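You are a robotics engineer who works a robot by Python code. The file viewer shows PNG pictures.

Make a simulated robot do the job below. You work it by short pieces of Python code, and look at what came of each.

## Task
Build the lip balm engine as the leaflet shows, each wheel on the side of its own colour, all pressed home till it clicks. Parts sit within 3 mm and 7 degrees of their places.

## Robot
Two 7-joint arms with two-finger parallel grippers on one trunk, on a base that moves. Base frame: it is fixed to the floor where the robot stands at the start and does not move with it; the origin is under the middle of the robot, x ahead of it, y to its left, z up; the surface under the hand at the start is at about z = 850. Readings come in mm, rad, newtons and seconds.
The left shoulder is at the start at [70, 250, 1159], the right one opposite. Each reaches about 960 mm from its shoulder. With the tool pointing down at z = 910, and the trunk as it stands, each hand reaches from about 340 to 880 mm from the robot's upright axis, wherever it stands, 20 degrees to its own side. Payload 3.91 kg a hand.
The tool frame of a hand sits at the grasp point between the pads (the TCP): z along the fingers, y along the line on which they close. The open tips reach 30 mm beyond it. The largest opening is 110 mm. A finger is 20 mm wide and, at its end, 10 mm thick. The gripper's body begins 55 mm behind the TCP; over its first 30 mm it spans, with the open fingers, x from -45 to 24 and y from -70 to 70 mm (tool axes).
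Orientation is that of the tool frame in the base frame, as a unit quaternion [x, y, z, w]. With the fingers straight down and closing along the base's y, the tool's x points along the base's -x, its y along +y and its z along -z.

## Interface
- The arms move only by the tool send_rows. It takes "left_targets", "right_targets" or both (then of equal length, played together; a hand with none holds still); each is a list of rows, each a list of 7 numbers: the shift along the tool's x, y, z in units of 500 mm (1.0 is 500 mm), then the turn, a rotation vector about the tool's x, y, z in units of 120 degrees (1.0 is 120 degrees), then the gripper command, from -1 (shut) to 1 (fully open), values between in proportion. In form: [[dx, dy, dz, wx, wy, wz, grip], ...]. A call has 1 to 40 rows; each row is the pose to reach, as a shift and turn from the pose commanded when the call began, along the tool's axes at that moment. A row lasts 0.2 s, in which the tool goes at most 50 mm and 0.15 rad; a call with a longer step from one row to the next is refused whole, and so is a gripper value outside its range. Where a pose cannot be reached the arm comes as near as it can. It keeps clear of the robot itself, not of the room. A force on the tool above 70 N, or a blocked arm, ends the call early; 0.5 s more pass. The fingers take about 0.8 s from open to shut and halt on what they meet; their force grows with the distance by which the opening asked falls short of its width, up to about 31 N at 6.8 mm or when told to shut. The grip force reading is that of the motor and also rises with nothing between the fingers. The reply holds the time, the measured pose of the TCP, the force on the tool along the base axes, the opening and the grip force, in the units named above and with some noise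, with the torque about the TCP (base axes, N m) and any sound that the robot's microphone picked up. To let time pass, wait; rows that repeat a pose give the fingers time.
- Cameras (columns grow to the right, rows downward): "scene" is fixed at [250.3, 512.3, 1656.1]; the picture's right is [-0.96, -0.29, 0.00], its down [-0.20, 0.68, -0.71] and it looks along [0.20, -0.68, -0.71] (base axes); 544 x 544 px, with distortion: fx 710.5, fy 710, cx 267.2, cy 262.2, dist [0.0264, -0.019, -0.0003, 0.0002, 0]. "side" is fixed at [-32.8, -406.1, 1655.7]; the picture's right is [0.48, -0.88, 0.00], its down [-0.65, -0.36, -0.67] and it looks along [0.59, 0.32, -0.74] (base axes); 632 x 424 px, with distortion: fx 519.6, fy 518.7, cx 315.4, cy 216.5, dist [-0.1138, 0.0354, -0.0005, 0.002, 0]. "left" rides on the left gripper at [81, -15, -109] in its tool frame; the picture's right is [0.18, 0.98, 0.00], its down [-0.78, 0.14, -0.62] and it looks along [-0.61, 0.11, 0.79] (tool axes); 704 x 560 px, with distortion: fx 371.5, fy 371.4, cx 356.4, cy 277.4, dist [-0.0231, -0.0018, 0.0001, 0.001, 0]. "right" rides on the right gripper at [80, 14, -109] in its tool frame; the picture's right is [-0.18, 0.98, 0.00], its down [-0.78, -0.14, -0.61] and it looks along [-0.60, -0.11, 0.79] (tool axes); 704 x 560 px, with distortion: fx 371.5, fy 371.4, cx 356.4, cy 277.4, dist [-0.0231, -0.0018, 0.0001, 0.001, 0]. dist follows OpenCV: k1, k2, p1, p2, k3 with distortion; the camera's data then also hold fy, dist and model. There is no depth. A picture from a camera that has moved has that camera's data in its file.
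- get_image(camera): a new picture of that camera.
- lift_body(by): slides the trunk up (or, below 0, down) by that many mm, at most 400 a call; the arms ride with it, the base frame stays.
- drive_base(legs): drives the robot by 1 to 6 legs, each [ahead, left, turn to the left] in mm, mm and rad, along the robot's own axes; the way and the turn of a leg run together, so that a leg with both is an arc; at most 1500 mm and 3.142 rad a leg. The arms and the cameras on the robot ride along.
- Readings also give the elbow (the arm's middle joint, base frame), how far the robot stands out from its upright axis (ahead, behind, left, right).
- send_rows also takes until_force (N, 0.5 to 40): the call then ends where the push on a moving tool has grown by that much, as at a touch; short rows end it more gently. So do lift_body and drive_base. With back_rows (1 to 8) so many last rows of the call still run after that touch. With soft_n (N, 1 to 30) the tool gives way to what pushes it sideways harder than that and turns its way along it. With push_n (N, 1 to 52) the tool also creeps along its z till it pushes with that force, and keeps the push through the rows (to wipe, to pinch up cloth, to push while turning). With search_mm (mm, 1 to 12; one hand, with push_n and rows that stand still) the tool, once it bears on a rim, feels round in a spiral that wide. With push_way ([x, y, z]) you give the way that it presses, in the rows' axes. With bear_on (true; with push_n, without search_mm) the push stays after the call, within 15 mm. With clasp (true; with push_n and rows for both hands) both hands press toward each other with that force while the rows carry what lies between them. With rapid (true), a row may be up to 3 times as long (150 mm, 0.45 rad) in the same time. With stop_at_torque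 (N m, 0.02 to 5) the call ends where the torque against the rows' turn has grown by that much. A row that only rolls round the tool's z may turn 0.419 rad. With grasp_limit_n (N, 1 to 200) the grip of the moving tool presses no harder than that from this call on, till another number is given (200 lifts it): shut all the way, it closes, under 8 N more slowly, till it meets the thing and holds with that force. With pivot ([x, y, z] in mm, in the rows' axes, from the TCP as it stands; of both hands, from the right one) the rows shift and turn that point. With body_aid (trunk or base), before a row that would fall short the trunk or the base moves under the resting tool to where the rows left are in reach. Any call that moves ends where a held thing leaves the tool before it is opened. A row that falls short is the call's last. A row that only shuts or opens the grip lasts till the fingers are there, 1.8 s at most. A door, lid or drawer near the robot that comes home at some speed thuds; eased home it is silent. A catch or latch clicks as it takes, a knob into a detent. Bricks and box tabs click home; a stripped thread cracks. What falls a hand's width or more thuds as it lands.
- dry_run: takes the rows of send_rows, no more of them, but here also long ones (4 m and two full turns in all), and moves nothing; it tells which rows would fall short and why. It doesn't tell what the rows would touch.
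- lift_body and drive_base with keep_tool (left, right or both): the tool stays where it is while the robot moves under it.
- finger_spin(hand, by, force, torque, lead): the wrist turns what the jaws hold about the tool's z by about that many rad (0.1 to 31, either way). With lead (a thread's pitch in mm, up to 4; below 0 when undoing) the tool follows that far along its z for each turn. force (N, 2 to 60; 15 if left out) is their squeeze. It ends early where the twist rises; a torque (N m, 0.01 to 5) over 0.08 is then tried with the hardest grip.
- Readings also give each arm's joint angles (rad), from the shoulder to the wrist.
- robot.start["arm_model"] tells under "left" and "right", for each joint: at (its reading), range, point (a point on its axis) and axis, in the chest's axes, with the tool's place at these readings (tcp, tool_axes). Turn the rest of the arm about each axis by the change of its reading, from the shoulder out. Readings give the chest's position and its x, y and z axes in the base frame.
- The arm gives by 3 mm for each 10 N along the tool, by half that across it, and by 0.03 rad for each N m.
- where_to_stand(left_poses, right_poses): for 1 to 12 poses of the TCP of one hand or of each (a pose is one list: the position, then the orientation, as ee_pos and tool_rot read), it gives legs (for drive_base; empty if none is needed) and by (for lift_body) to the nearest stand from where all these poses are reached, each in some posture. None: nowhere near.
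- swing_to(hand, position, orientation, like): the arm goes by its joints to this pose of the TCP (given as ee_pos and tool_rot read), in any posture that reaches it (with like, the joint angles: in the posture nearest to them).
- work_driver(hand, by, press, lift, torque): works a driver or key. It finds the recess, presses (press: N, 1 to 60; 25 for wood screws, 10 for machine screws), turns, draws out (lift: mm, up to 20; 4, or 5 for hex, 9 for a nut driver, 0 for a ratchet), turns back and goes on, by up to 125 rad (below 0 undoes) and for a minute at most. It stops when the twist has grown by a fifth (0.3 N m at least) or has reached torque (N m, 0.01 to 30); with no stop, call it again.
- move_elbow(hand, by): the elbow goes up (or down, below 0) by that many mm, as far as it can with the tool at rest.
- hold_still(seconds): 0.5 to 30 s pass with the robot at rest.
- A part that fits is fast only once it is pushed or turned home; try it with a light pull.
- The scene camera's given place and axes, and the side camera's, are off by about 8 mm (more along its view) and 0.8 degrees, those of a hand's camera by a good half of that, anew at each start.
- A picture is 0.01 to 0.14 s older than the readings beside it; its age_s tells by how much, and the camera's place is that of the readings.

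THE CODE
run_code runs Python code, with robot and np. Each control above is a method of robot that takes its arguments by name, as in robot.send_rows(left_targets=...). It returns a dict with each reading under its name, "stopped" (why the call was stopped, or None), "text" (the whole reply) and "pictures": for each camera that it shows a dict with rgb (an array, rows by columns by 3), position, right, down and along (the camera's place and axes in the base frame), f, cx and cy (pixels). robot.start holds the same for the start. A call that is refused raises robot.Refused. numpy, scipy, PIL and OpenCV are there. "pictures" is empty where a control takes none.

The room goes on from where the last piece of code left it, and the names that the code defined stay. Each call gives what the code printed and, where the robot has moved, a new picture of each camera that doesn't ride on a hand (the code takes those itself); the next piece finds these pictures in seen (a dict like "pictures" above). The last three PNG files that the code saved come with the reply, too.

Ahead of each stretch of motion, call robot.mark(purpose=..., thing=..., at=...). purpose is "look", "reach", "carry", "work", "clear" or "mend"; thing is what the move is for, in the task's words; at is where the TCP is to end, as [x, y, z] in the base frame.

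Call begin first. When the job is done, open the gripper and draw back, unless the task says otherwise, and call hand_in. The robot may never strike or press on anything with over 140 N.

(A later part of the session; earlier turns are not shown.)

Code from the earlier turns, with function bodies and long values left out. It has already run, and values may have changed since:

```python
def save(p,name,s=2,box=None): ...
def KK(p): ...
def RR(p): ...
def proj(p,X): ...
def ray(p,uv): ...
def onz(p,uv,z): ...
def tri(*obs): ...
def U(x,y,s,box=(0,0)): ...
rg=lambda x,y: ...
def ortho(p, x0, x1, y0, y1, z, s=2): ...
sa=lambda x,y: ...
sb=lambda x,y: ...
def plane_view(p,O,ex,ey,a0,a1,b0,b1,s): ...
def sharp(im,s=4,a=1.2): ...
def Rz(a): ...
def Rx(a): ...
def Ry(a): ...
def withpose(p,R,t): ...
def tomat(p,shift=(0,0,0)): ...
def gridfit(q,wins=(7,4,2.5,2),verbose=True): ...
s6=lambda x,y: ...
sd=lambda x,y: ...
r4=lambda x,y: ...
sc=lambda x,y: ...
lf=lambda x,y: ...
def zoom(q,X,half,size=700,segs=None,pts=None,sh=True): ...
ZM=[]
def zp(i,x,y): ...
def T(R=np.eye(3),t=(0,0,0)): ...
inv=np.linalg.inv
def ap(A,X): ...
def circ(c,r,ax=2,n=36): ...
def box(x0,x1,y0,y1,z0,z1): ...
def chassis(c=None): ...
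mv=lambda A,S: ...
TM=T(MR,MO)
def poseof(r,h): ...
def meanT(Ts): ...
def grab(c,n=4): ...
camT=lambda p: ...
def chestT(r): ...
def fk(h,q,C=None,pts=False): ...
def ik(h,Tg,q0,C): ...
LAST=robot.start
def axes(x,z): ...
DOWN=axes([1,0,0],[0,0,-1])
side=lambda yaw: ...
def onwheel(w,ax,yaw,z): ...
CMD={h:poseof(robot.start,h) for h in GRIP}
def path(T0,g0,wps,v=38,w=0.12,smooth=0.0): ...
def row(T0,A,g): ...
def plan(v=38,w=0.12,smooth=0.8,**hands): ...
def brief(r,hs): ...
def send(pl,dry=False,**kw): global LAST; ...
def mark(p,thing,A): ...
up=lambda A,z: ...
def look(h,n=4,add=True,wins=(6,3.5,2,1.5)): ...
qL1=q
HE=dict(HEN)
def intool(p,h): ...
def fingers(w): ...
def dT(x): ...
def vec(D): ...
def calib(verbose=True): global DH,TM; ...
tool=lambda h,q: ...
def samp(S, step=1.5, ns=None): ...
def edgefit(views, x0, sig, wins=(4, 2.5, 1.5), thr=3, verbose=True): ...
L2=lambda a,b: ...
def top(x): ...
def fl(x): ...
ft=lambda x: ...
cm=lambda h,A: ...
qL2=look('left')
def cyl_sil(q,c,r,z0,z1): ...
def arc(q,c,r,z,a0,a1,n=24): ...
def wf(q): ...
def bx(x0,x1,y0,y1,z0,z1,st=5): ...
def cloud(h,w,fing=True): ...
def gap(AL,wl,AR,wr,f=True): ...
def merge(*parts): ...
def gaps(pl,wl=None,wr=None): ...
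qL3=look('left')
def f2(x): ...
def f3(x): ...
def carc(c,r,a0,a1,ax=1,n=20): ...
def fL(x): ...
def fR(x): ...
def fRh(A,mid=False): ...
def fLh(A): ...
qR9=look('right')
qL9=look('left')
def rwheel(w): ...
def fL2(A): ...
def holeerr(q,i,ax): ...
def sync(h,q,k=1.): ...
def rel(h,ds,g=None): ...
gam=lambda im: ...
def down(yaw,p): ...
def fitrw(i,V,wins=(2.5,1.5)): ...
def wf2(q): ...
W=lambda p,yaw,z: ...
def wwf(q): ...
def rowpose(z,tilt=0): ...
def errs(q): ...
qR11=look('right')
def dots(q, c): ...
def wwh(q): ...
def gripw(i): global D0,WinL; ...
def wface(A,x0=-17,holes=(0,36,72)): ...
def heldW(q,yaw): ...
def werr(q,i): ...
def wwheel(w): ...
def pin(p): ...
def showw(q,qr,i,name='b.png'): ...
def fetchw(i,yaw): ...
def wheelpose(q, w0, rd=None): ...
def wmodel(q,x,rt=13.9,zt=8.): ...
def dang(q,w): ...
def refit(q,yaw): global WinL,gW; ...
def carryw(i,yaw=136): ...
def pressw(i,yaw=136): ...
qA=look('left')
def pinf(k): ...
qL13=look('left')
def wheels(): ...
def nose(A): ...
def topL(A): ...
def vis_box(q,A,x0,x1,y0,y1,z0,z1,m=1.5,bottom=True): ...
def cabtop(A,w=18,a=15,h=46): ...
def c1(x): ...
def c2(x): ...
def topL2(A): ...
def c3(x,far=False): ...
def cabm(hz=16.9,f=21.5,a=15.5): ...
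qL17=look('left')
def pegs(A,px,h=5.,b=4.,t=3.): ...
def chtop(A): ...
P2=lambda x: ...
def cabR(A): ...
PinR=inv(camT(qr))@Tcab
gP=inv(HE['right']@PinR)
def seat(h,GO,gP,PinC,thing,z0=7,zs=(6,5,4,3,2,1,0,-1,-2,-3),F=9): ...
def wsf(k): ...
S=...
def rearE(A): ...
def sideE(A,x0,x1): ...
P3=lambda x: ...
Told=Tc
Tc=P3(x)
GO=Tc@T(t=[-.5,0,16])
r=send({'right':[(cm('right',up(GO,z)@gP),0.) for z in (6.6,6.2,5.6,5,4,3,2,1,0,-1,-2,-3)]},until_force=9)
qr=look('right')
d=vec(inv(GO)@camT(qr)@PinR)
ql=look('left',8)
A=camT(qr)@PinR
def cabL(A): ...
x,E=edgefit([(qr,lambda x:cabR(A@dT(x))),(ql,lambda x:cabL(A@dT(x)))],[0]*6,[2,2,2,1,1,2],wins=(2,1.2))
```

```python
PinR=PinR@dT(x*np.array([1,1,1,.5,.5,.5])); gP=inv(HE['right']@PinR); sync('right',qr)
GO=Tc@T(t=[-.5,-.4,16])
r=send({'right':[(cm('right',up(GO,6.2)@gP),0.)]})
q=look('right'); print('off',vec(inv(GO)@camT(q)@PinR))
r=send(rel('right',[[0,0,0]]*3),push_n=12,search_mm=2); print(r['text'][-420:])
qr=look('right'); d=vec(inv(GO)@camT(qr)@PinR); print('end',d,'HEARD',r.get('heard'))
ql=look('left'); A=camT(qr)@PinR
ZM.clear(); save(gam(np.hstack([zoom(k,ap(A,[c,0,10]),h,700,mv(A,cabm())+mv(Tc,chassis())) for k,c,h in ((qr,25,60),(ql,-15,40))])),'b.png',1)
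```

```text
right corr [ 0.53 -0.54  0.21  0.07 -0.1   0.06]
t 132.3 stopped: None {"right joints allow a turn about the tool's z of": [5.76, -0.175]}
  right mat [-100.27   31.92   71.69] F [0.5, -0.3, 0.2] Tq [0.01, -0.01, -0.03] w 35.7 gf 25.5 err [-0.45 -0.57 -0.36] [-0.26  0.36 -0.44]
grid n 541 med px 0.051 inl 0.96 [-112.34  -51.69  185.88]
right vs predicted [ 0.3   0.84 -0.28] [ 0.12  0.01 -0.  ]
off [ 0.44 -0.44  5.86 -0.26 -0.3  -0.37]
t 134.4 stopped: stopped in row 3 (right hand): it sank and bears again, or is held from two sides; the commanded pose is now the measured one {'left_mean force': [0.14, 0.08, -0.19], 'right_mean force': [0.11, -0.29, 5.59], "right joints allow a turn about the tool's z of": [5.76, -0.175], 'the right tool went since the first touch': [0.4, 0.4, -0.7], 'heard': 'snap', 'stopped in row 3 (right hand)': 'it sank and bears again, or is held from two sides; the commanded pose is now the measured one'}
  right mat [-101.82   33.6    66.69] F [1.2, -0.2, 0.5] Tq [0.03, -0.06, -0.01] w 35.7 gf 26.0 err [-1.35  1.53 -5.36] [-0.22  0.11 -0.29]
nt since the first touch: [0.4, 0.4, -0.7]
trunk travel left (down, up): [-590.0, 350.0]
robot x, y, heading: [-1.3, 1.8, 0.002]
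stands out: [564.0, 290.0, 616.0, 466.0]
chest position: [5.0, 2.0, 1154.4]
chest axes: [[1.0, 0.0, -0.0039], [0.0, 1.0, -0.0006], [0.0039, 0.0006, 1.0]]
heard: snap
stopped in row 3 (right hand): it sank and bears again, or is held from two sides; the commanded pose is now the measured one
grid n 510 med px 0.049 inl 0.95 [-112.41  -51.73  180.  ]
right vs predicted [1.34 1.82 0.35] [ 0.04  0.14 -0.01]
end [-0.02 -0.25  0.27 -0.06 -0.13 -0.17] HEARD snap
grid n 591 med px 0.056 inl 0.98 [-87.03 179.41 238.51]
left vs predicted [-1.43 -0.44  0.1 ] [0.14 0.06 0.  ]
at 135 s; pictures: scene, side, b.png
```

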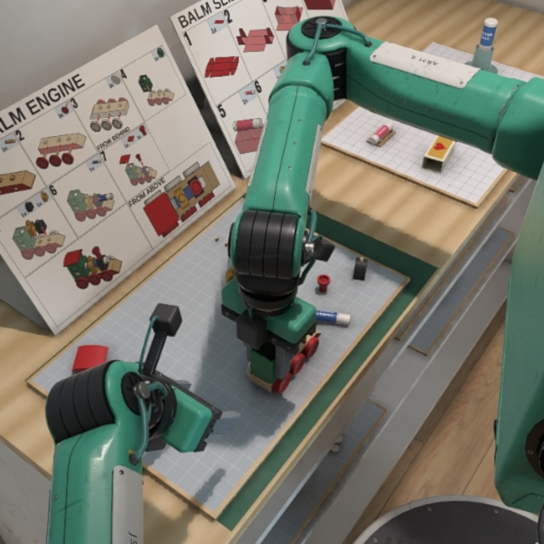

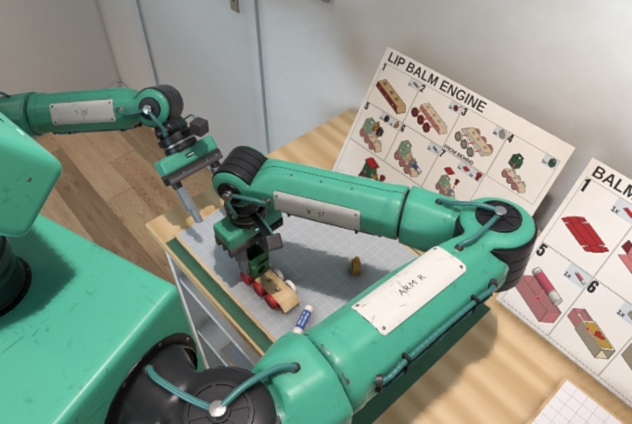

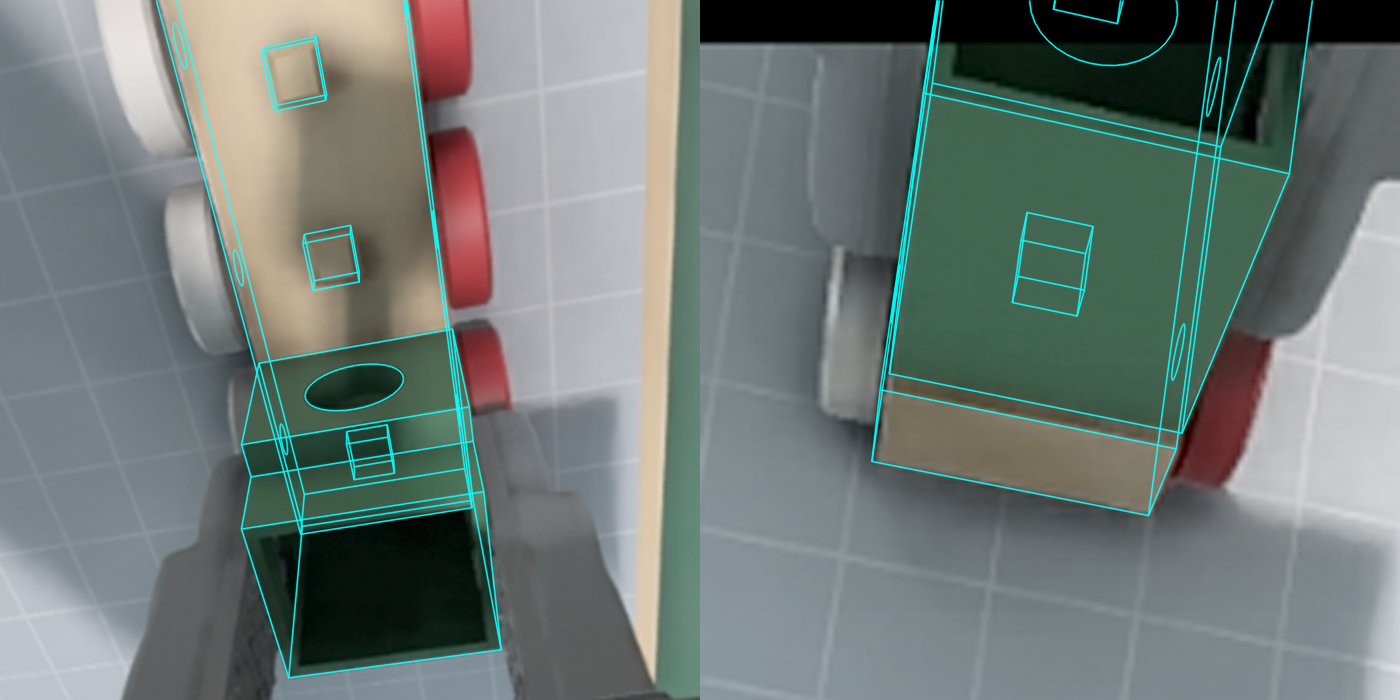

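```python
sync('right',qr)
mark('clear','cab',up(CMD['right'],50)); r=send({'right':[(CMD['right'],46.)]})
qR18=look('right'); sync('right',qR18,.5)
def ringm(t,hz=17,R=13):
    pr=lambda x:np.vstack([[[x,R,0]],carc([x,0,hz],R,0,180,0,16),[[x,-R,0],[x,R,0]]])
    return [pr(t),pr(-t),circ([t,0,hz],8.4,0),circ([-t,0,hz],8.4,0),L2([t,R,0],[-t,R,0]),L2([t,-R,0],[-t,-R,0])]
def ringE(k,A,A0,t,hz=17,R=13,hr=8.4):
    c=ap(inv(A0),k['position']); s=np.sign(c[0]); u=np.sign(c[1])
    S=[L2([s*t,-R+1,0],[s*t,R-1,0]),L2([s*t,R,1],[s*t,R,hz]),L2([s*t,-R,1],[s*t,-R,hz]),carc([s*t,0,hz],R,0,180,0,24),carc([s*t,0,hz],hr,0,380,0,30)]
    if abs(c[1])>30: S+=[L2([-t+1,u*R,0],[t-1,u*R,0]),L2([-s*t,u*R,1],[-s*t,u*R,hz])]
    return mv(A,S)
G2=lambda x:T(Rz(x[2]),[x[0],x[1],0])
x0=[46.4,-82.3,145,7,17,13,8.4]; V=[qL1,qL2,qL3,qR9,qR11,qA]
x,E=edgefit([(k,(lambda k:lambda x:ringE(k,G2(x),G2(x0),*x[3:]))(k)) for k in V],x0,[3,3,5,1,2,1,1],wins=(3,2,1.5)); Tg=G2(x)
ZM.clear(); save(gam(np.hstack([zoom(k,ap(Tg,[0,0,18]),28,600,mv(Tg,ringm(7))) for k in (qL2,qR11,qA)])),'a.png',1)
ZM.clear(); V=[qR9,qL9,qL13]; save(np.hstack([zoom(k,[-97,-213.7,17],28,600) for k in V]).astype(float)**.55*255**.45,'b.png',1)
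```

```text
right corr [-0.37  1.02 -0.35  0.1   0.01  0.18]
t 135.1 stopped: None {'left_mean force': [0.16, 0.22, -0.27], 'right_mean force': [0.01, 0.2, 0.15], "right joints allow a turn about the tool's z of": [5.76, -0.175]}
  right mat [-98.99  33.11  66.09] F [-0.3, 0.6, 0.8] Tq [0.01, 0.01, 0.03] w 45.6 gf 0.0 err [ 2.5 -1.4 -0.6] [0.09 0.07 0.  ]
grid n 499 med px 0.053 inl 0.95 [-111.75  -52.24  179.36]
right vs predicted [0.33 0.95 0.52] [ 0.13 -0.04 -0.11]
right corr [-0.68  1.24 -0.73  0.14 -0.02  0.18]
fit [ 46.81 -82.4  143.25   7.02  16.84  13.03   8.54] sd [0.02 0.02 0.07 0.02 0.06 0.02 0.03] n [86, 69, 81, 98, 85, 101] med 0.10
at 135 s; pictures: scene, side, a.png, b.png
```

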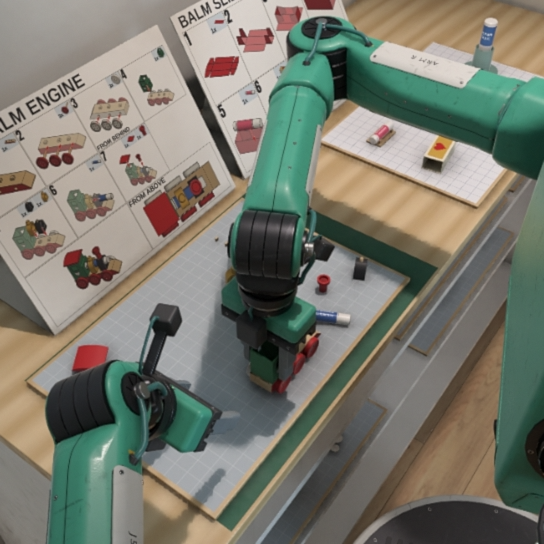

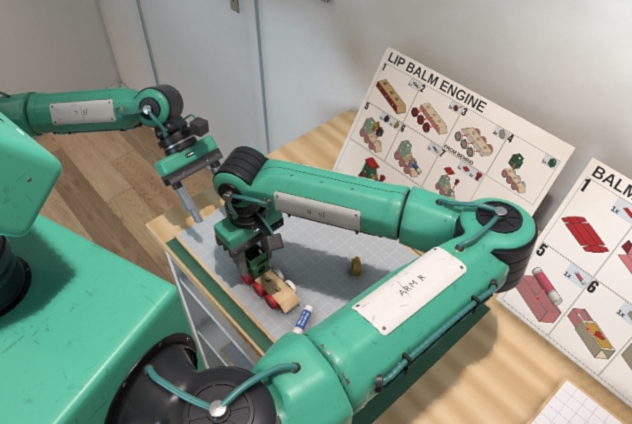

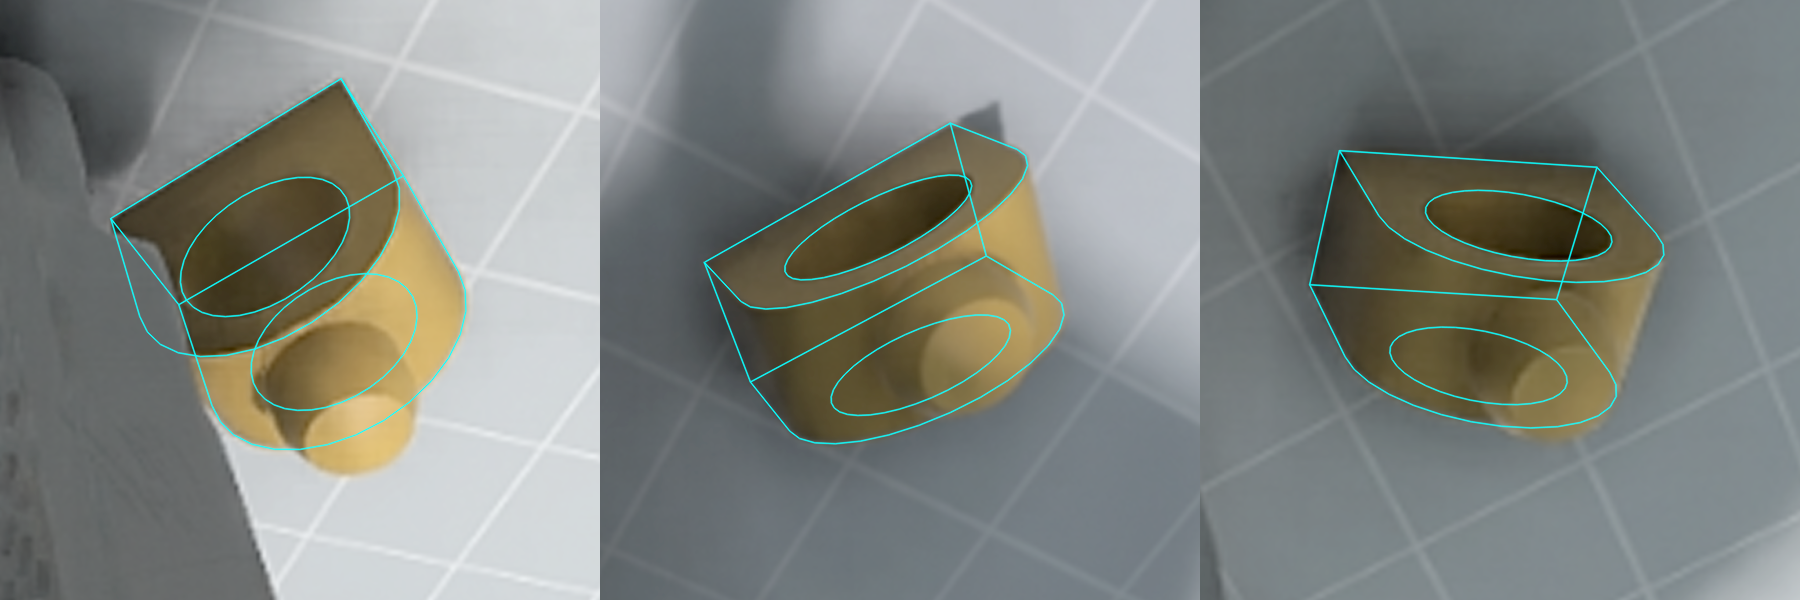

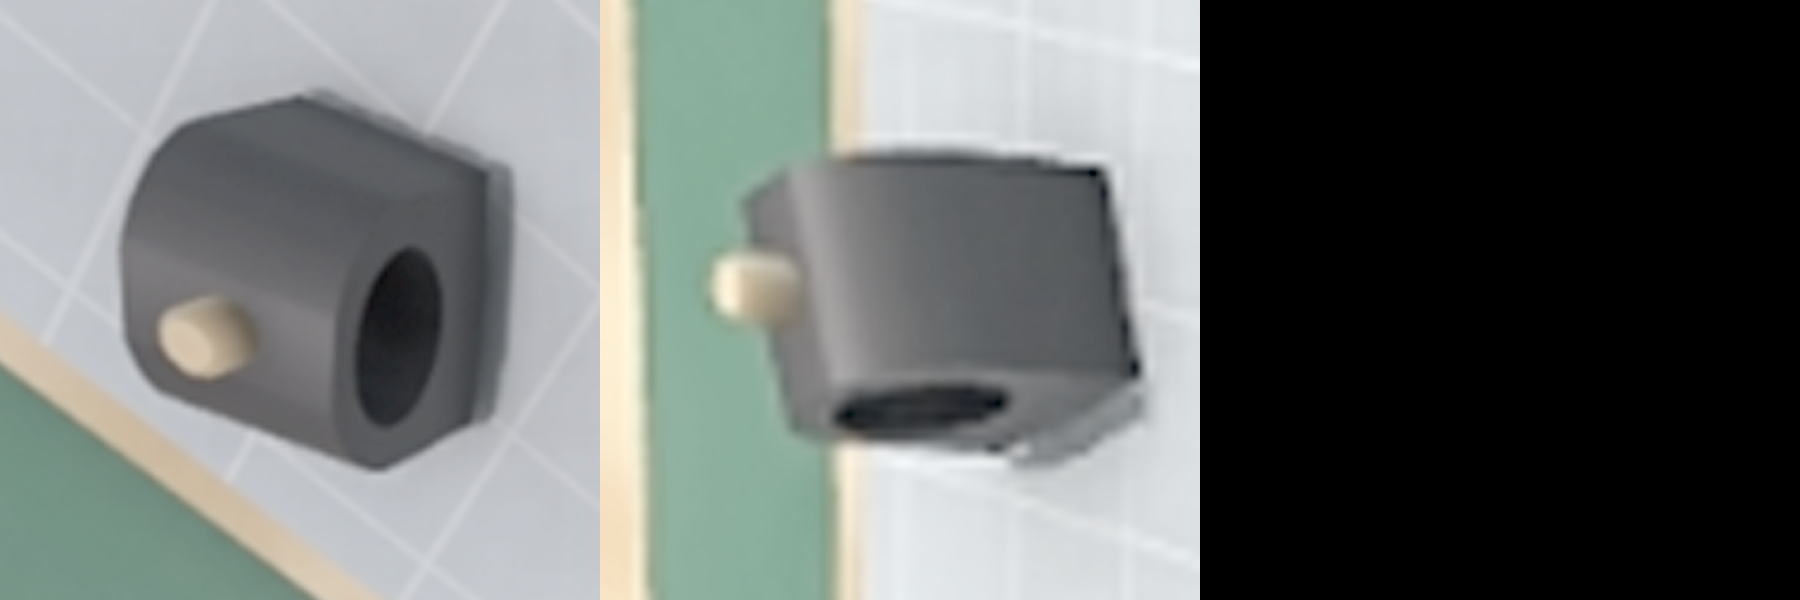

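```python
a,b,c=[onz(*zp(0,*u),0) for u in [(303,96),(488,172),(475,420)]]; yb=np.degrees(np.arctan2(*(b-a)[1::-1])); print((a+c)/2,yb,np.linalg.norm(b-a))
x0=[*((a+c)/2)[:2],yb,9,17,13,8.5]; V=[qR9,qL9]
x,E=edgefit([(k,(lambda k:lambda x:ringE(k,G2(x),G2(x0),*x[3:]))(k)) for k in V],x0,[3,3,5,1,.3,.3,.3],wins=(3,2,1.5)); Tb=G2(x)
gRing=T(DOWN,[0,0,38])
pl=plan(v=34,w=.14,smooth=.5,right=[(up(CMD['right'],52),None),(cm('right',up(Tg@gRing,62)),40),(cm('right',up(Tg@gRing,34)),None)]); gaps(pl); send(pl,dry=True)
print([gap(CMD['left'],64,TM@up(Tc@T(Rz(180),[38,0,16])@gRing,z),26) for z in (0,20,40,60)])
mark('reach','gold ring',cm('right',Tg@gRing)); r=send(pl)
qr=look('right'); sync('right',qr)
r=send(plan(v=13,right=[(cm('right',Tg@gRing),36)]))
q=look('right'); d=vec(inv(Tg@gRing)@tool('right',q)); print(d); assert abs(d[:3]).max()<1.8
r=send({'right':[(CMD['right'],0.)]},grasp_limit_n=26); assert 23<r['right_width']<27
q=look('right'); sync('right',q,.6)
def ringR(A,t): return mv(A,[L2([t,-11,0],[t,11,0]),carc([t,0,17],13,15,165,0,24),carc([-t,0,17],13,10,45,0,8),carc([-t,0,17],13,135,170,0,8),carc([t,0,16.9],8.5,0,380,0,30),L2([t,13,.5],[t,13,6]),L2([t,-13,.5],[t,-13,6])])
x,E=edgefit([(q,lambda x:ringR(Tg@dT(x),7))],[0]*6,[2,2,.5,.3,.5,.5],wins=(3,1.5)); A=Tg@dT(x); PinR=inv(camT(q))@A; gP=inv(HE['right']@PinR); print(vec(inv(gRing)@gP))
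ZM.clear(); save(gam(zoom(q,ap(A,[0,0,18]),28,800,mv(A,ringm(7)),E[0])),'a.png',1)
```

```text
[ -96.77 -213.47    0.  ] 23.33738142702987 17.63841663533827
fit [ -96.87 -213.57   23.45    9.02   17.09   12.88    8.48] sd [0.04 0.06 0.18 0.05 0.11 0.04 0.05] n [91, 99] med 0.10
gaps [63, 64, 67, 67, 70, 72, 76, 81, 89, 101, 116, 127, 134, 141, 141, 135, 130, 129, 132, 134]
every row is in reach
[np.float64(51.19677250452876), np.float64(39.43949711118217), np.float64(35.79451418178214), np.float64(35.79451418178214)]
t 139.6 stopped: None {"right joints allow a turn about the tool's z of": [4.014, -1.92]}
  right mat [ 49.3  -81.55  72.49] F [0.2, -0.3, 0.8] Tq [0.01, -0.04, -0.01] w 39.7 gf 0.0 err [ 1.22 -0.15 -0.23] [0.36 0.14 0.13]
grid n 626 med px 0.040 inl 0.96 [ -9.73 -21.9  185.89]
right vs predicted [-0.43 -0.29  1.  ] [ 0.07  0.01 -0.06]
right corr [ 1.89 -0.81 -1.06  0.06 -0.41  0.28]
t 140.8 stopped: None {"right joints allow a turn about the tool's z of": [4.014, -1.92]}
  right mat [ 45.65 -82.62  37.29] F [-0.6, -0.2, -0.5] Tq [-0.02, 0.0, -0.01] w 36.6 gf 0.0 err [ 0.56 -0.95 -1.76] [0.17 0.29 0.22]
grid n 518 med px 0.052 inl 0.95 [-14.18 -21.35 150.64]
right vs predicted [-0.89 -0.49 -1.71] [ 0.03  0.   -0.  ]
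[ 0.33 -0.39  0.83  0.25 -0.1  -0.18]
t 141.7 stopped: None {'left_mean force': [0.24, -0.01, -0.03], 'right_mean force': [0.11, 0.02, 0.21], "right joints allow a turn about the tool's z of": [4.014, -1.92]}
  right mat [ 46.95 -83.01  37.79] F [0.2, 0.5, 1.1] Tq [0.01, 0.01, -0.01] w 25.0 gf 24.5 err [ 1.66 -1.75 -1.26] [ 0.28  0.23 -0.14]
grid n 529 med px 0.052 inl 0.95 [-13.64 -21.98 151.12]
right vs predicted [ 0.23  0.23 -0.42] [ 0.08  0.   -0.05]
right corr [ 2.16 -0.42 -1.28  0.06 -0.34  0.15]
fit [-0.78  0.69  0.28 -0.02 -0.17  0.01] sd [0.16 0.08 0.25 0.17 0.17 0.2 ] n [80] med 0.11
[ 0.44  0.06  0.64  0.02 -0.3   0.22]
at 142 s; pictures: scene, side, a.png
```

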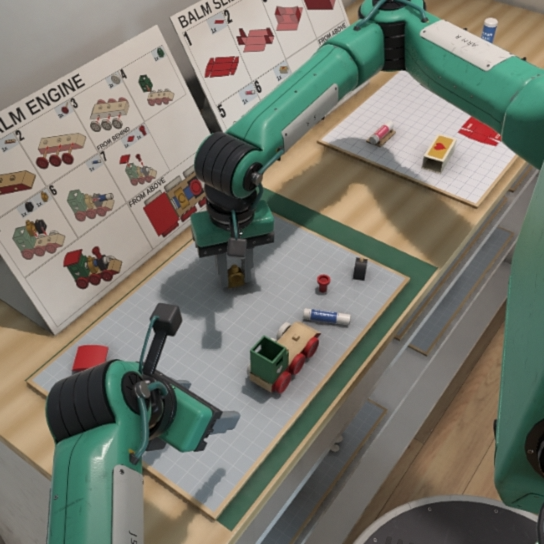

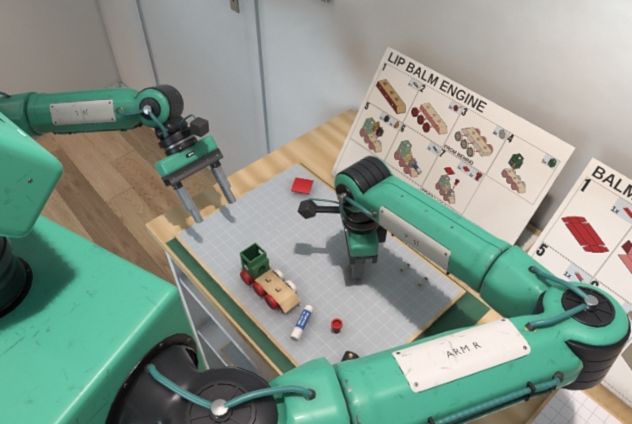

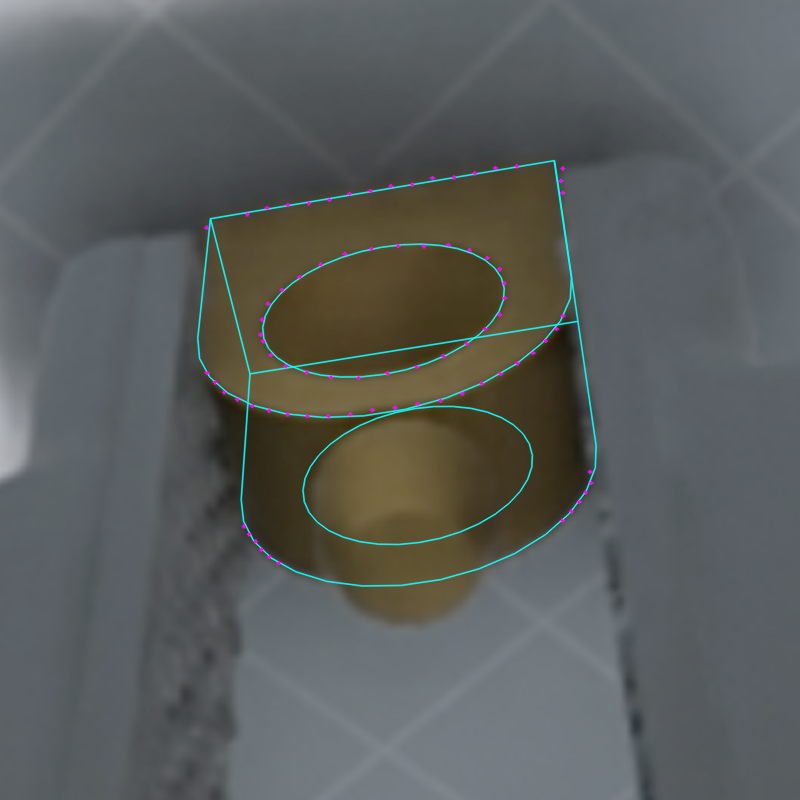

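```python
ql=look('left')
z,E3=edgefit([(ql,lambda x:rearE(Tc@dT(x))),(qR18,lambda x:sideE(Tc@dT(x),25,80))],[0]*6,[2,2,.01,.01,.01,2],wins=(2.5,1.2)); Tc=Tc@dT(z)
GO=Tc@T(Rz(180),[38,0,16])
pl=plan(v=26,right=[(up(CMD['right'],45),None),(cm('right',up(GO@T(t=[-3,0,0]),28)@gP),None),(cm('right',up(GO,11)@gP),None)]); pl['right'].insert(0,(up(CMD['right'],4),0.)); gaps(pl,None,26)
mark('carry','gold ring',cm('right',GO@gP)); r=send(pl)
qr=look('right'); ql=look('left'); S1=look('scene'); S2=look('side'); sync('right',qr,.8)
A=camT(qr)@PinR; print(vec(inv(GO)@A))
CAB=T(t=[-.5,0,16])
ZM.clear(); save(gam(np.hstack([zoom(k,ap(A,[c,0,10]),h,620,mv(A,ringm(7))+mv(Tc,chassis())+mv(Tc@CAB,cabm())) for k,c,h in ((qr,0,60),(S1,0,55),(S2,0,55))])),'b.png',1)
```

```text
grid n 633 med px 0.063 inl 0.97 [-86.69 178.87 238.37]
left vs predicted [-0.86 -1.01 -1.54] [ 0.06 -0.09  0.03]
fit [ 0.22 -0.47 -0.   -0.    0.    0.18] sd [0.04 0.04 0.01 0.01 0.01 0.04] n [62, 72] med 0.10
gaps [136, 139, 131, 120, 105, 90, 77, 65, 55, 47, 40, 37, 41]
t 144.8 stopped: None {"right joints allow a turn about the tool's z of": [2.618, -3.316]}
  right mat [-100.13   -2.8    72.89] F [0.1, 0.6, 0.0] Tq [0.01, -0.02, 0.03] w 25.0 gf 24.8 err [ 0.34 -0.06 -0.88] [ 0.12 -0.04  0.16]
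grid n 428 med px 0.057 inl 0.97 [-87.88  82.28 185.5 ]
right vs predicted [-1.07  0.05  0.48] [ 0.04 -0.06 -0.  ]
grid n 597 med px 0.060 inl 0.97 [-86.69 179.14 238.36]
left vs predicted [-0.8  -0.93 -1.55] [ 0.07 -0.09  0.03]
right corr [ 1.09 -0.9  -1.23  0.03 -0.19  0.28]
[ 1.22 -0.58 11.05  0.04  0.19  0.17]
at 145 s; pictures: scene, side, b.png
```

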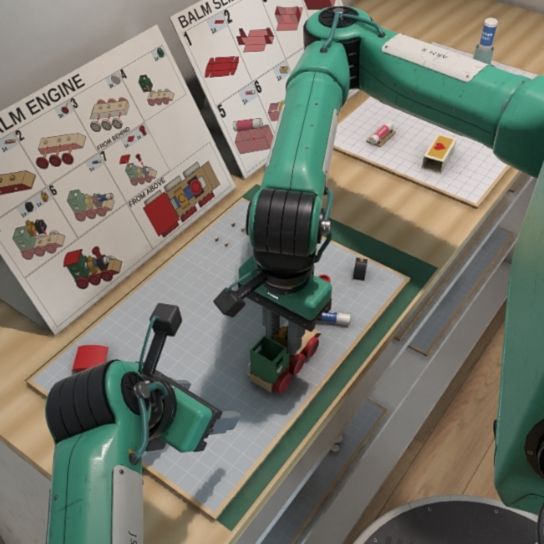

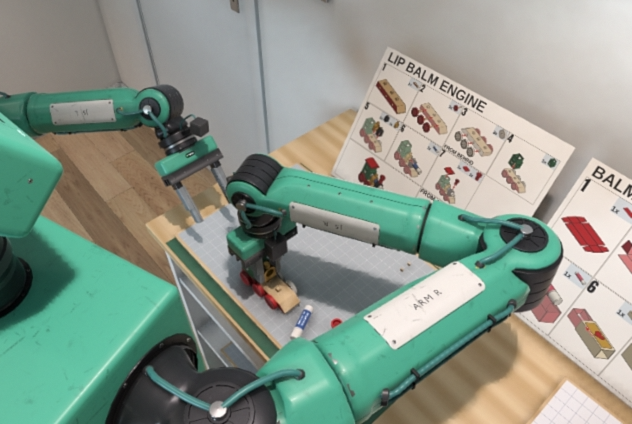

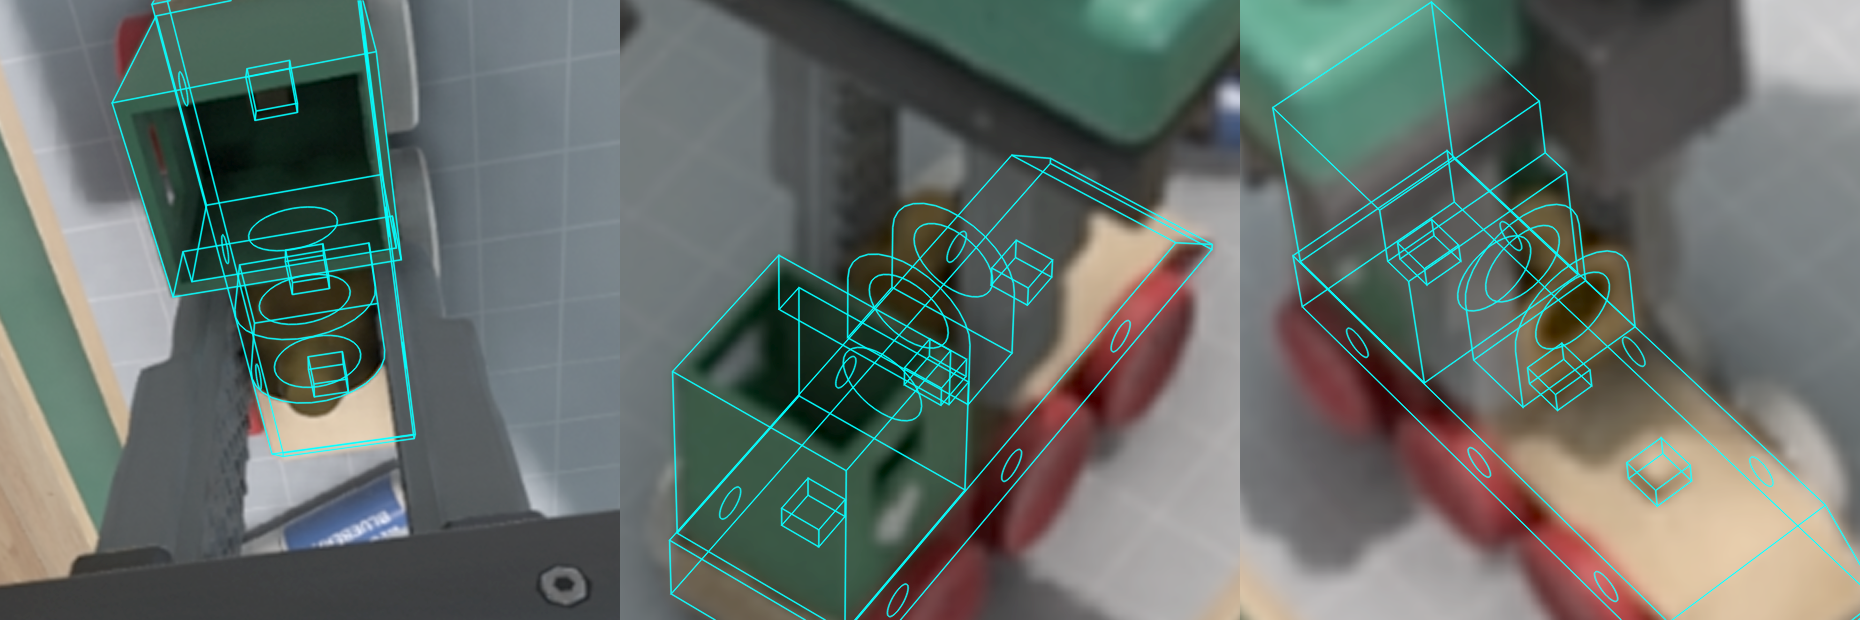

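```python
def seat2(h,GO,gP,PinC,thing,z0=6.3,F=12):
    mark('work',thing,cm(h,GO@gP))
    send(plan(v=4,**{h:[(cm(h,up(GO,z0)@gP),None)]}))
    q=look(h); d=vec(inv(GO)@camT(q)@PinC); print('off',d)
    if np.hypot(*d[:2])>1.0:
        sync(h,q,.6); send({h:[(cm(h,up(GO,z0-.5)@gP),0.)]}); q=look(h); print('off',vec(inv(GO)@camT(q)@PinC))
    r=send(rel(h,[[0,0,0]]*3),push_n=F,search_mm=2)
    q=look(h); d=vec(inv(GO)@camT(q)@PinC); sync(h,q); print('end',d,'HEARD',r.get('heard')); return r,q,d
r,qr,d=seat2('right',GO,gP,PinR,'gold ring')
S1=look('scene'); S2=look('side'); A=camT(qr)@PinR
ZM.clear(); save(gam(np.hstack([zoom(k,ap(A,[c,0,10]),h,620,mv(A,ringm(7))) for k,c,h in ((qr,0,50),(S1,0,50),(S2,0,50))])),'b.png',1)
```

```text
t 145.6 stopped: None {"right joints allow a turn about the tool's z of": [2.618, -3.316]}
  right mat [-99.92  -5.8   67.99] F [0.3, 0.6, -0.2] Tq [0.01, 0.0, 0.01] w 25.0 gf 24.2 err [ 0.34 -2.1  -1.04] [-0.01  0.03 -0.02]
grid n 407 med px 0.054 inl 0.96 [-87.38  81.19 181.06]
right vs predicted [-1.75  0.68 -1.26] [ 0.01 -0.05 -0.01]
off [ 0.06 -0.29  6.72  0.09  0.25 -0.26]
t 147.6 stopped: stopped in row 3 (right hand): it sank and bears again, or is held from two sides; the commanded pose is now the measured one {'left_mean force': [-0.07, -0.05, 0.11], 'right_mean force': [-0.96, -0.16, 5.4], "right joints allow a turn about the tool's z of": [2.618, -3.316], 'the right tool went since the first touch': [0.0, -0.2, -0.8], 'heard': 'snap', 'stopped in row 3 (right hand)': 'it sank and bears again, or is held from two sides; the commanded pose is now the measured one'}
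  right mat [-99.04  -3.8   60.99] F [-1.0, -0.7, 2.2] Tq [0.01, -0.08, 0.04] w 25.0 gf 24.5 err [ 1.84 -0.5  -8.04] [ 0.12 -0.15  0.04]
grid n 375 med px 0.049 inl 0.97 [-87.37  80.92 174.61]
right vs predicted [-1.86  0.8   0.08] [-0.08 -0.06  0.03]
right corr [ 0.94  0.46  0.51 -0.11  0.05  0.03]
end [ 0.22 -0.52  0.    0.03  0.08 -0.21] HEARD snap
at 148 s; pictures: scene, side, b.png
```

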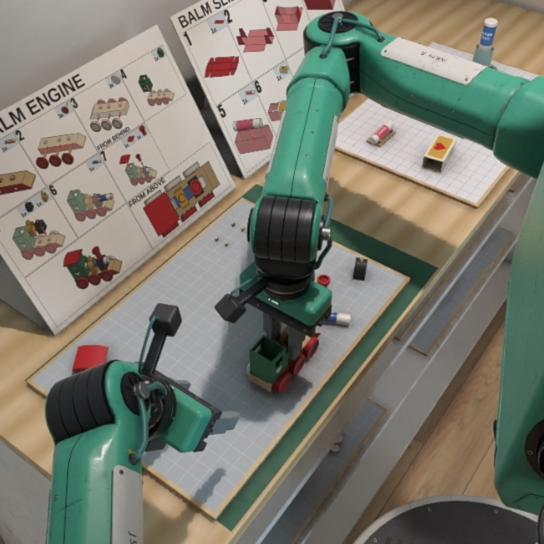

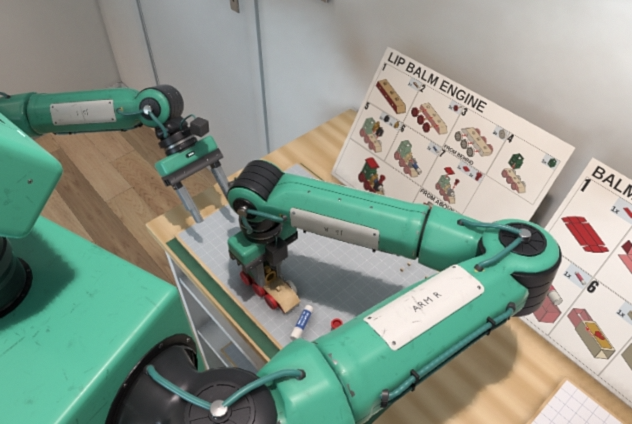

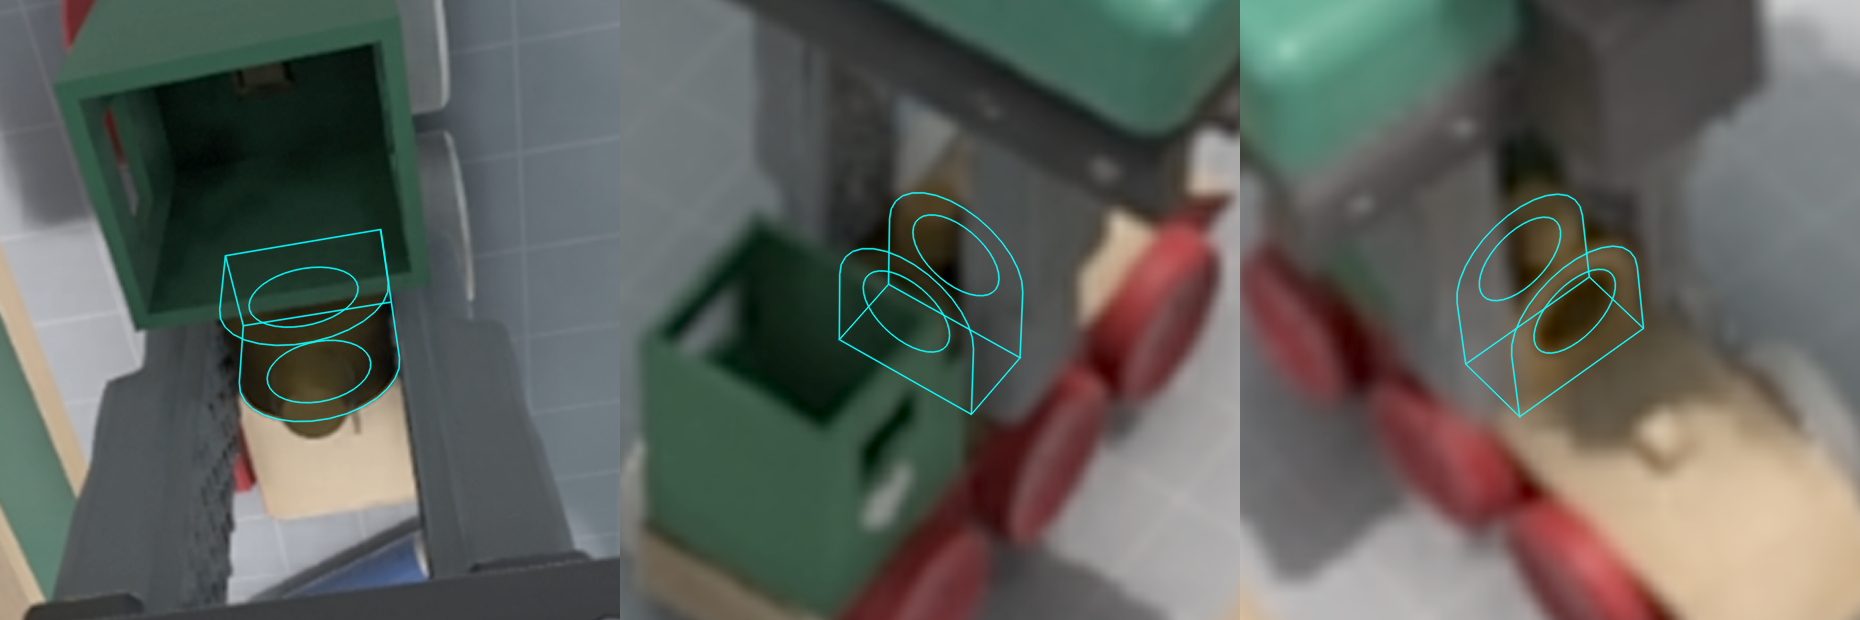

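```python
mark('clear','gold ring',up(CMD['right'],45)); r=send({'right':[(CMD['right'],36.)]})
qR19=look('right'); sync('right',qR19,.5)
pl=plan(v=32,w=.14,smooth=.5,right=[(up(CMD['right'],46),None),(cm('right',up(Tb@gRing,58)),40),(cm('right',up(Tb@gRing,34)),None)])
t=robot.dry_run(right_targets=[row(CMD['right'],a,g) for a,g in pl['right']]+[row(CMD['right'],cm('right',Tb@gRing),36)])['text']; print(t); assert 'every row' in t
mark('reach','black ring',cm('right',Tb@gRing)); r=send(pl)
qR20=look('right'); sync('right',qR20)
r=send(plan(v=13,right=[(cm('right',Tb@gRing),36)]))
q=look('right'); d=vec(inv(Tb@gRing)@tool('right',q)); print(d); assert abs(d[:3]).max()<1.8
r=send({'right':[(CMD['right'],0.)]},grasp_limit_n=26); assert 23<r['right_width']<27
q=look('right',8); sync('right',q,.6)
x,E=edgefit([(q,lambda x:ringR(Tb@dT(x),9)+mv(Tb@dT(x),[carc([-9,0,17],13,45,135,0,16)]))],[0]*6,[2,2,.5,.3,.5,.5],wins=(3,1.5),thr=2); A=Tb@dT(x); PinR=inv(camT(q))@A; gP=inv(HE['right']@PinR); print(vec(inv(gRing)@gP))
ZM.clear(); save(gam(gam(zoom(q,ap(A,[0,0,18]),28,800,mv(A,ringm(9)),E[0]))),'a.png',1)
```

```text
t 148.2 stopped: None {'left_mean force': [0.12, 0.14, 0.27], 'right_mean force': [0.15, -0.36, 0.95], "right joints allow a turn about the tool's z of": [2.618, -3.316]}
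  right mat [-99.91  -4.63  60.69] F [-0.3, 0.3, -0.1] Tq [0.0, 0.01, 0.03] w 35.9 gf 0.0 err [-1.1 -0.5 -0.3] [-0.07  0.09  0.09]
grid n 369 med px 0.050 inl 0.96 [-87.67  81.07 173.76]
right vs predicted [-1.35 -0.47  0.24] [ 0.04 -0.   -0.03]
right corr [ 0.88  0.52  0.09 -0.06  0.06  0.03]
right hand would fall short: row 10, 11, 12, 13 (row 10: joint 4 at its end (1 is at the shoulder); short by 13.0 mm and 0.07 rad; the last pose is in reach with the trunk moved by 50.0 mm; with body_aid the robot looks for a place from which the rows are in reach)
Traceback (most recent call last):
  File "code80", line 5, in <module>
    t=robot.dry_run(right_targets=[row(CMD['right'],a,g) for a,g in pl['right']]+[row(CMD['right'],cm('right',Tb@gRing),36)])['text']; print(t); assert 'every row' in t
                                                                                                                                                        ^^^^^^^^^^^^^^^^
AssertionError
at 148 s; pictures: scene, side
```

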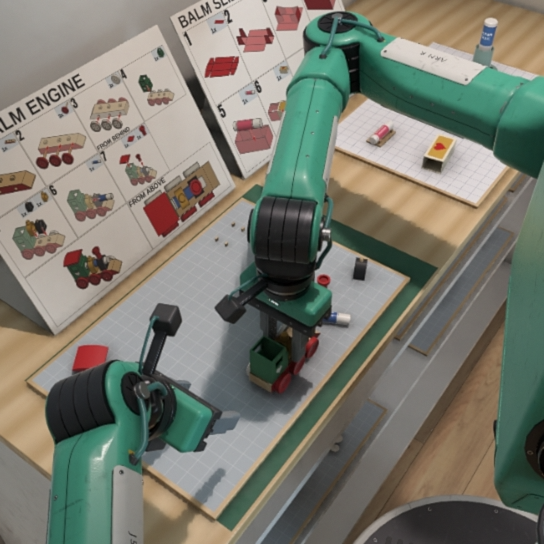

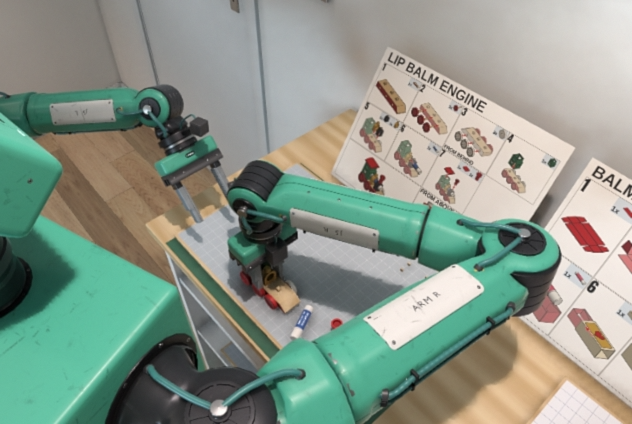

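```python
for by in (80,100,120):
    C=T(t=[0,0,by])@chestT(LAST); q0=np.array(LAST['right_joint angles']); out=[]
    for A in [up(Tb@gRing,50),Tb@gRing,down(25,[-125,-112,90]),down(90,[-100,-115,65]),down(90,[-100,-33,62])]:
        q0,e=ik('right',TM@A,q0,C); out.append((q0[3].round(2),q0[5].round(2),q0[6].round(2),round(e,1)))
    print(by,np.array(out).tolist())
```

```text
80 [[2.49, 1.43, 1.25, 0.0], [2.44, 1.35, 1.26, 0.0], [2.44, 1.51, 1.53, 0.0], [2.37, 1.39, 0.34, 0.0], [2.22, 1.42, 0.42, 0.0]]
100 [[2.47, 1.4, 1.25, 0.0], [2.41, 1.32, 1.26, 0.0], [2.42, 1.5, 1.53, 0.0], [2.34, 1.37, 0.34, 0.0], [2.2, 1.39, 0.42, 0.0]]
120 [[2.45, 1.37, 1.25, 0.0], [2.38, 1.3, 1.26, 0.0], [2.4, 1.48, 1.52, 0.0], [2.32, 1.34, 0.34, 0.0], [2.18, 1.37, 0.42, 0.0]]
at 148 s; pictures: none, as the robot has not moved
```

```python
mark('clear','gold ring',up(CMD['right'],110))
r=robot.lift_body(by=110); LAST=r
for h in CMD: CMD[h]=up(CMD[h],110)
brief(r,['left','right'])
qR21=look('right'); qL21=look('left'); sync('right',qR21,.7); sync('left',qL21)
pl=plan(v=32,w=.14,smooth=.5,right=[(cm('right',up(Tb@gRing,52)),40),(cm('right',up(Tb@gRing,34)),None)])
t=robot.dry_run(right_targets=[row(CMD['right'],a,g) for a,g in pl['right']]+[row(CMD['right'],cm('right',Tb@gRing),36)])['text']; print(t); assert 'every row' in t
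mark('reach','black ring',cm('right',Tb@gRing)); r=send(pl)
qR20=look('right'); sync('right',qR20)
r=send(plan(v=13,right=[(cm('right',Tb@gRing),36)]))
q=look('right'); d=vec(inv(Tb@gRing)@tool('right',q)); print(d); assert abs(d[:3]).max()<1.8
r=send({'right':[(CMD['right'],0.)]},grasp_limit_n=26); assert 23<r['right_width']<27
q=look('right',8); sync('right',q,.6)
x,E=edgefit([(q,lambda x:ringR(Tb@dT(x),9)+mv(Tb@dT(x),[carc([-9,0,17],13,45,135,0,16)]))],[0]*6,[2,2,.5,.3,.5,.5],wins=(3,1.5),thr=2); A=Tb@dT(x); PinR=inv(camT(q))@A; gP=inv(HE['right']@PinR); print(vec(inv(gRing)@gP))
ZM.clear(); save(gam(gam(zoom(q,ap(A,[0,0,18]),28,800,mv(A,ringm(9)),E[0]))),'a.png',1)
save(gam(zoom(qR21,ap(Tc,[45,0,18]),65,900,mv(Tc,chassis())+mv(Tc@CAB,cabm()))),'b.png',1)
```

```text
t 150.2 stopped: None {}
  left mat [-97.51 167.43 212.89] F [-0.2, 0.6, -0.5] Tq [-0.01, 0.01, 0.0] w 63.5 gf 0.1 err [ 2.15 -0.18 -1.04] [ 0.36  0.22 -0.23]
  right mat [-98.26  -5.11 169.89] F [0.9, -0.1, -0.3] Tq [-0.04, 0.03, -0.01] w 35.9 gf 0.1 err [ 0.3 -1.5 -1.1] [-0.16  0.03 -0.16]
grid n 845 med px 0.078 inl 0.98 [-86.66  81.55 283.02]
right vs predicted [-1.21  0.67  0.09] [-0.08  0.09 -0.02]
grid n 1001 med px 0.086 inl 0.99 [-86.28 179.65 347.21]
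left vs predicted [-0.92 -0.4  -0.8 ] [ 0.09 -0.1   0.  ]
right corr [ 0.51 -0.13 -0.71 -0.04  0.07  0.03]
left corr [ 0.73  1.78 -0.25  0.2   0.11 -0.06]
every row is in reach
t 152.8 stopped: None {"right joints allow a turn about the tool's z of": [1.745, -4.363]}
  right mat [ -96.97 -214.15   72.29] F [1.1, -0.3, 0.1] Tq [0.02, 0.0, 0.0] w 38.9 gf 0.1 err [-0.79 -0.68 -0.42] [ 0.15  0.08 -0.12]
grid n 254 med px 0.054 inl 0.98 [ -13.43 -191.79  186.16]
right vs predicted [-1.06  1.5  -0.29] [-0.03 -0.01  0.06]
right corr [ 0.26 -1.01 -0.15  0.1   0.14 -0.  ]
t 154.1 stopped: None {"right joints allow a turn about the tool's z of": [1.745, -4.363]}
  right mat [ -97.36 -213.65   37.39] F [1.1, 0.6, 0.1] Tq [0.01, 0.01, 0.0] w 35.7 gf 0.1 err [-0.68 -0.94 -0.76] [ 0.    0.13 -0.16]
grid n 212 med px 0.062 inl 1.00 [ -14.43 -191.6   152.18]
right vs predicted [-0.98  1.34 -0.68] [-0.02  0.15  0.01]
[-0.59  0.33 -0.57 -0.1  -0.06 -0.04]
t 156.0 stopped: None {'left_mean force': [0.03, 0.1, 0.04], 'right_mean force': [-0.09, -0.1, -0.01], "right joints allow a turn about the tool's z of": [1.745, -4.538]}
  right mat [ -97.37 -213.33   37.79] F [-0.3, -0.2, 0.7] Tq [0.03, 0.0, 0.01] w 25.1 gf 24.4 err [-0.58 -0.64 -0.36] [-0.23  0.24 -0.16]
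grid n 218 med px 0.057 inl 0.98 [ -13.98 -191.36  151.19]
right vs predicted [-1.06  2.76  0.34] [-0.04  0.05 -0.05]
right corr [ 0.46 -1.12 -0.28  0.12  0.25  0.02]
fit [-0.14 -0.07  0.01  0.01 -0.16 -0.12] sd [0.12 0.06 0.2  0.16 0.14 0.18] n [94] med 0.10
[-0.09  0.1   0.22 -0.04 -0.35 -0.16]
at 156 s; pictures: scene, side, a.png, b.png
```

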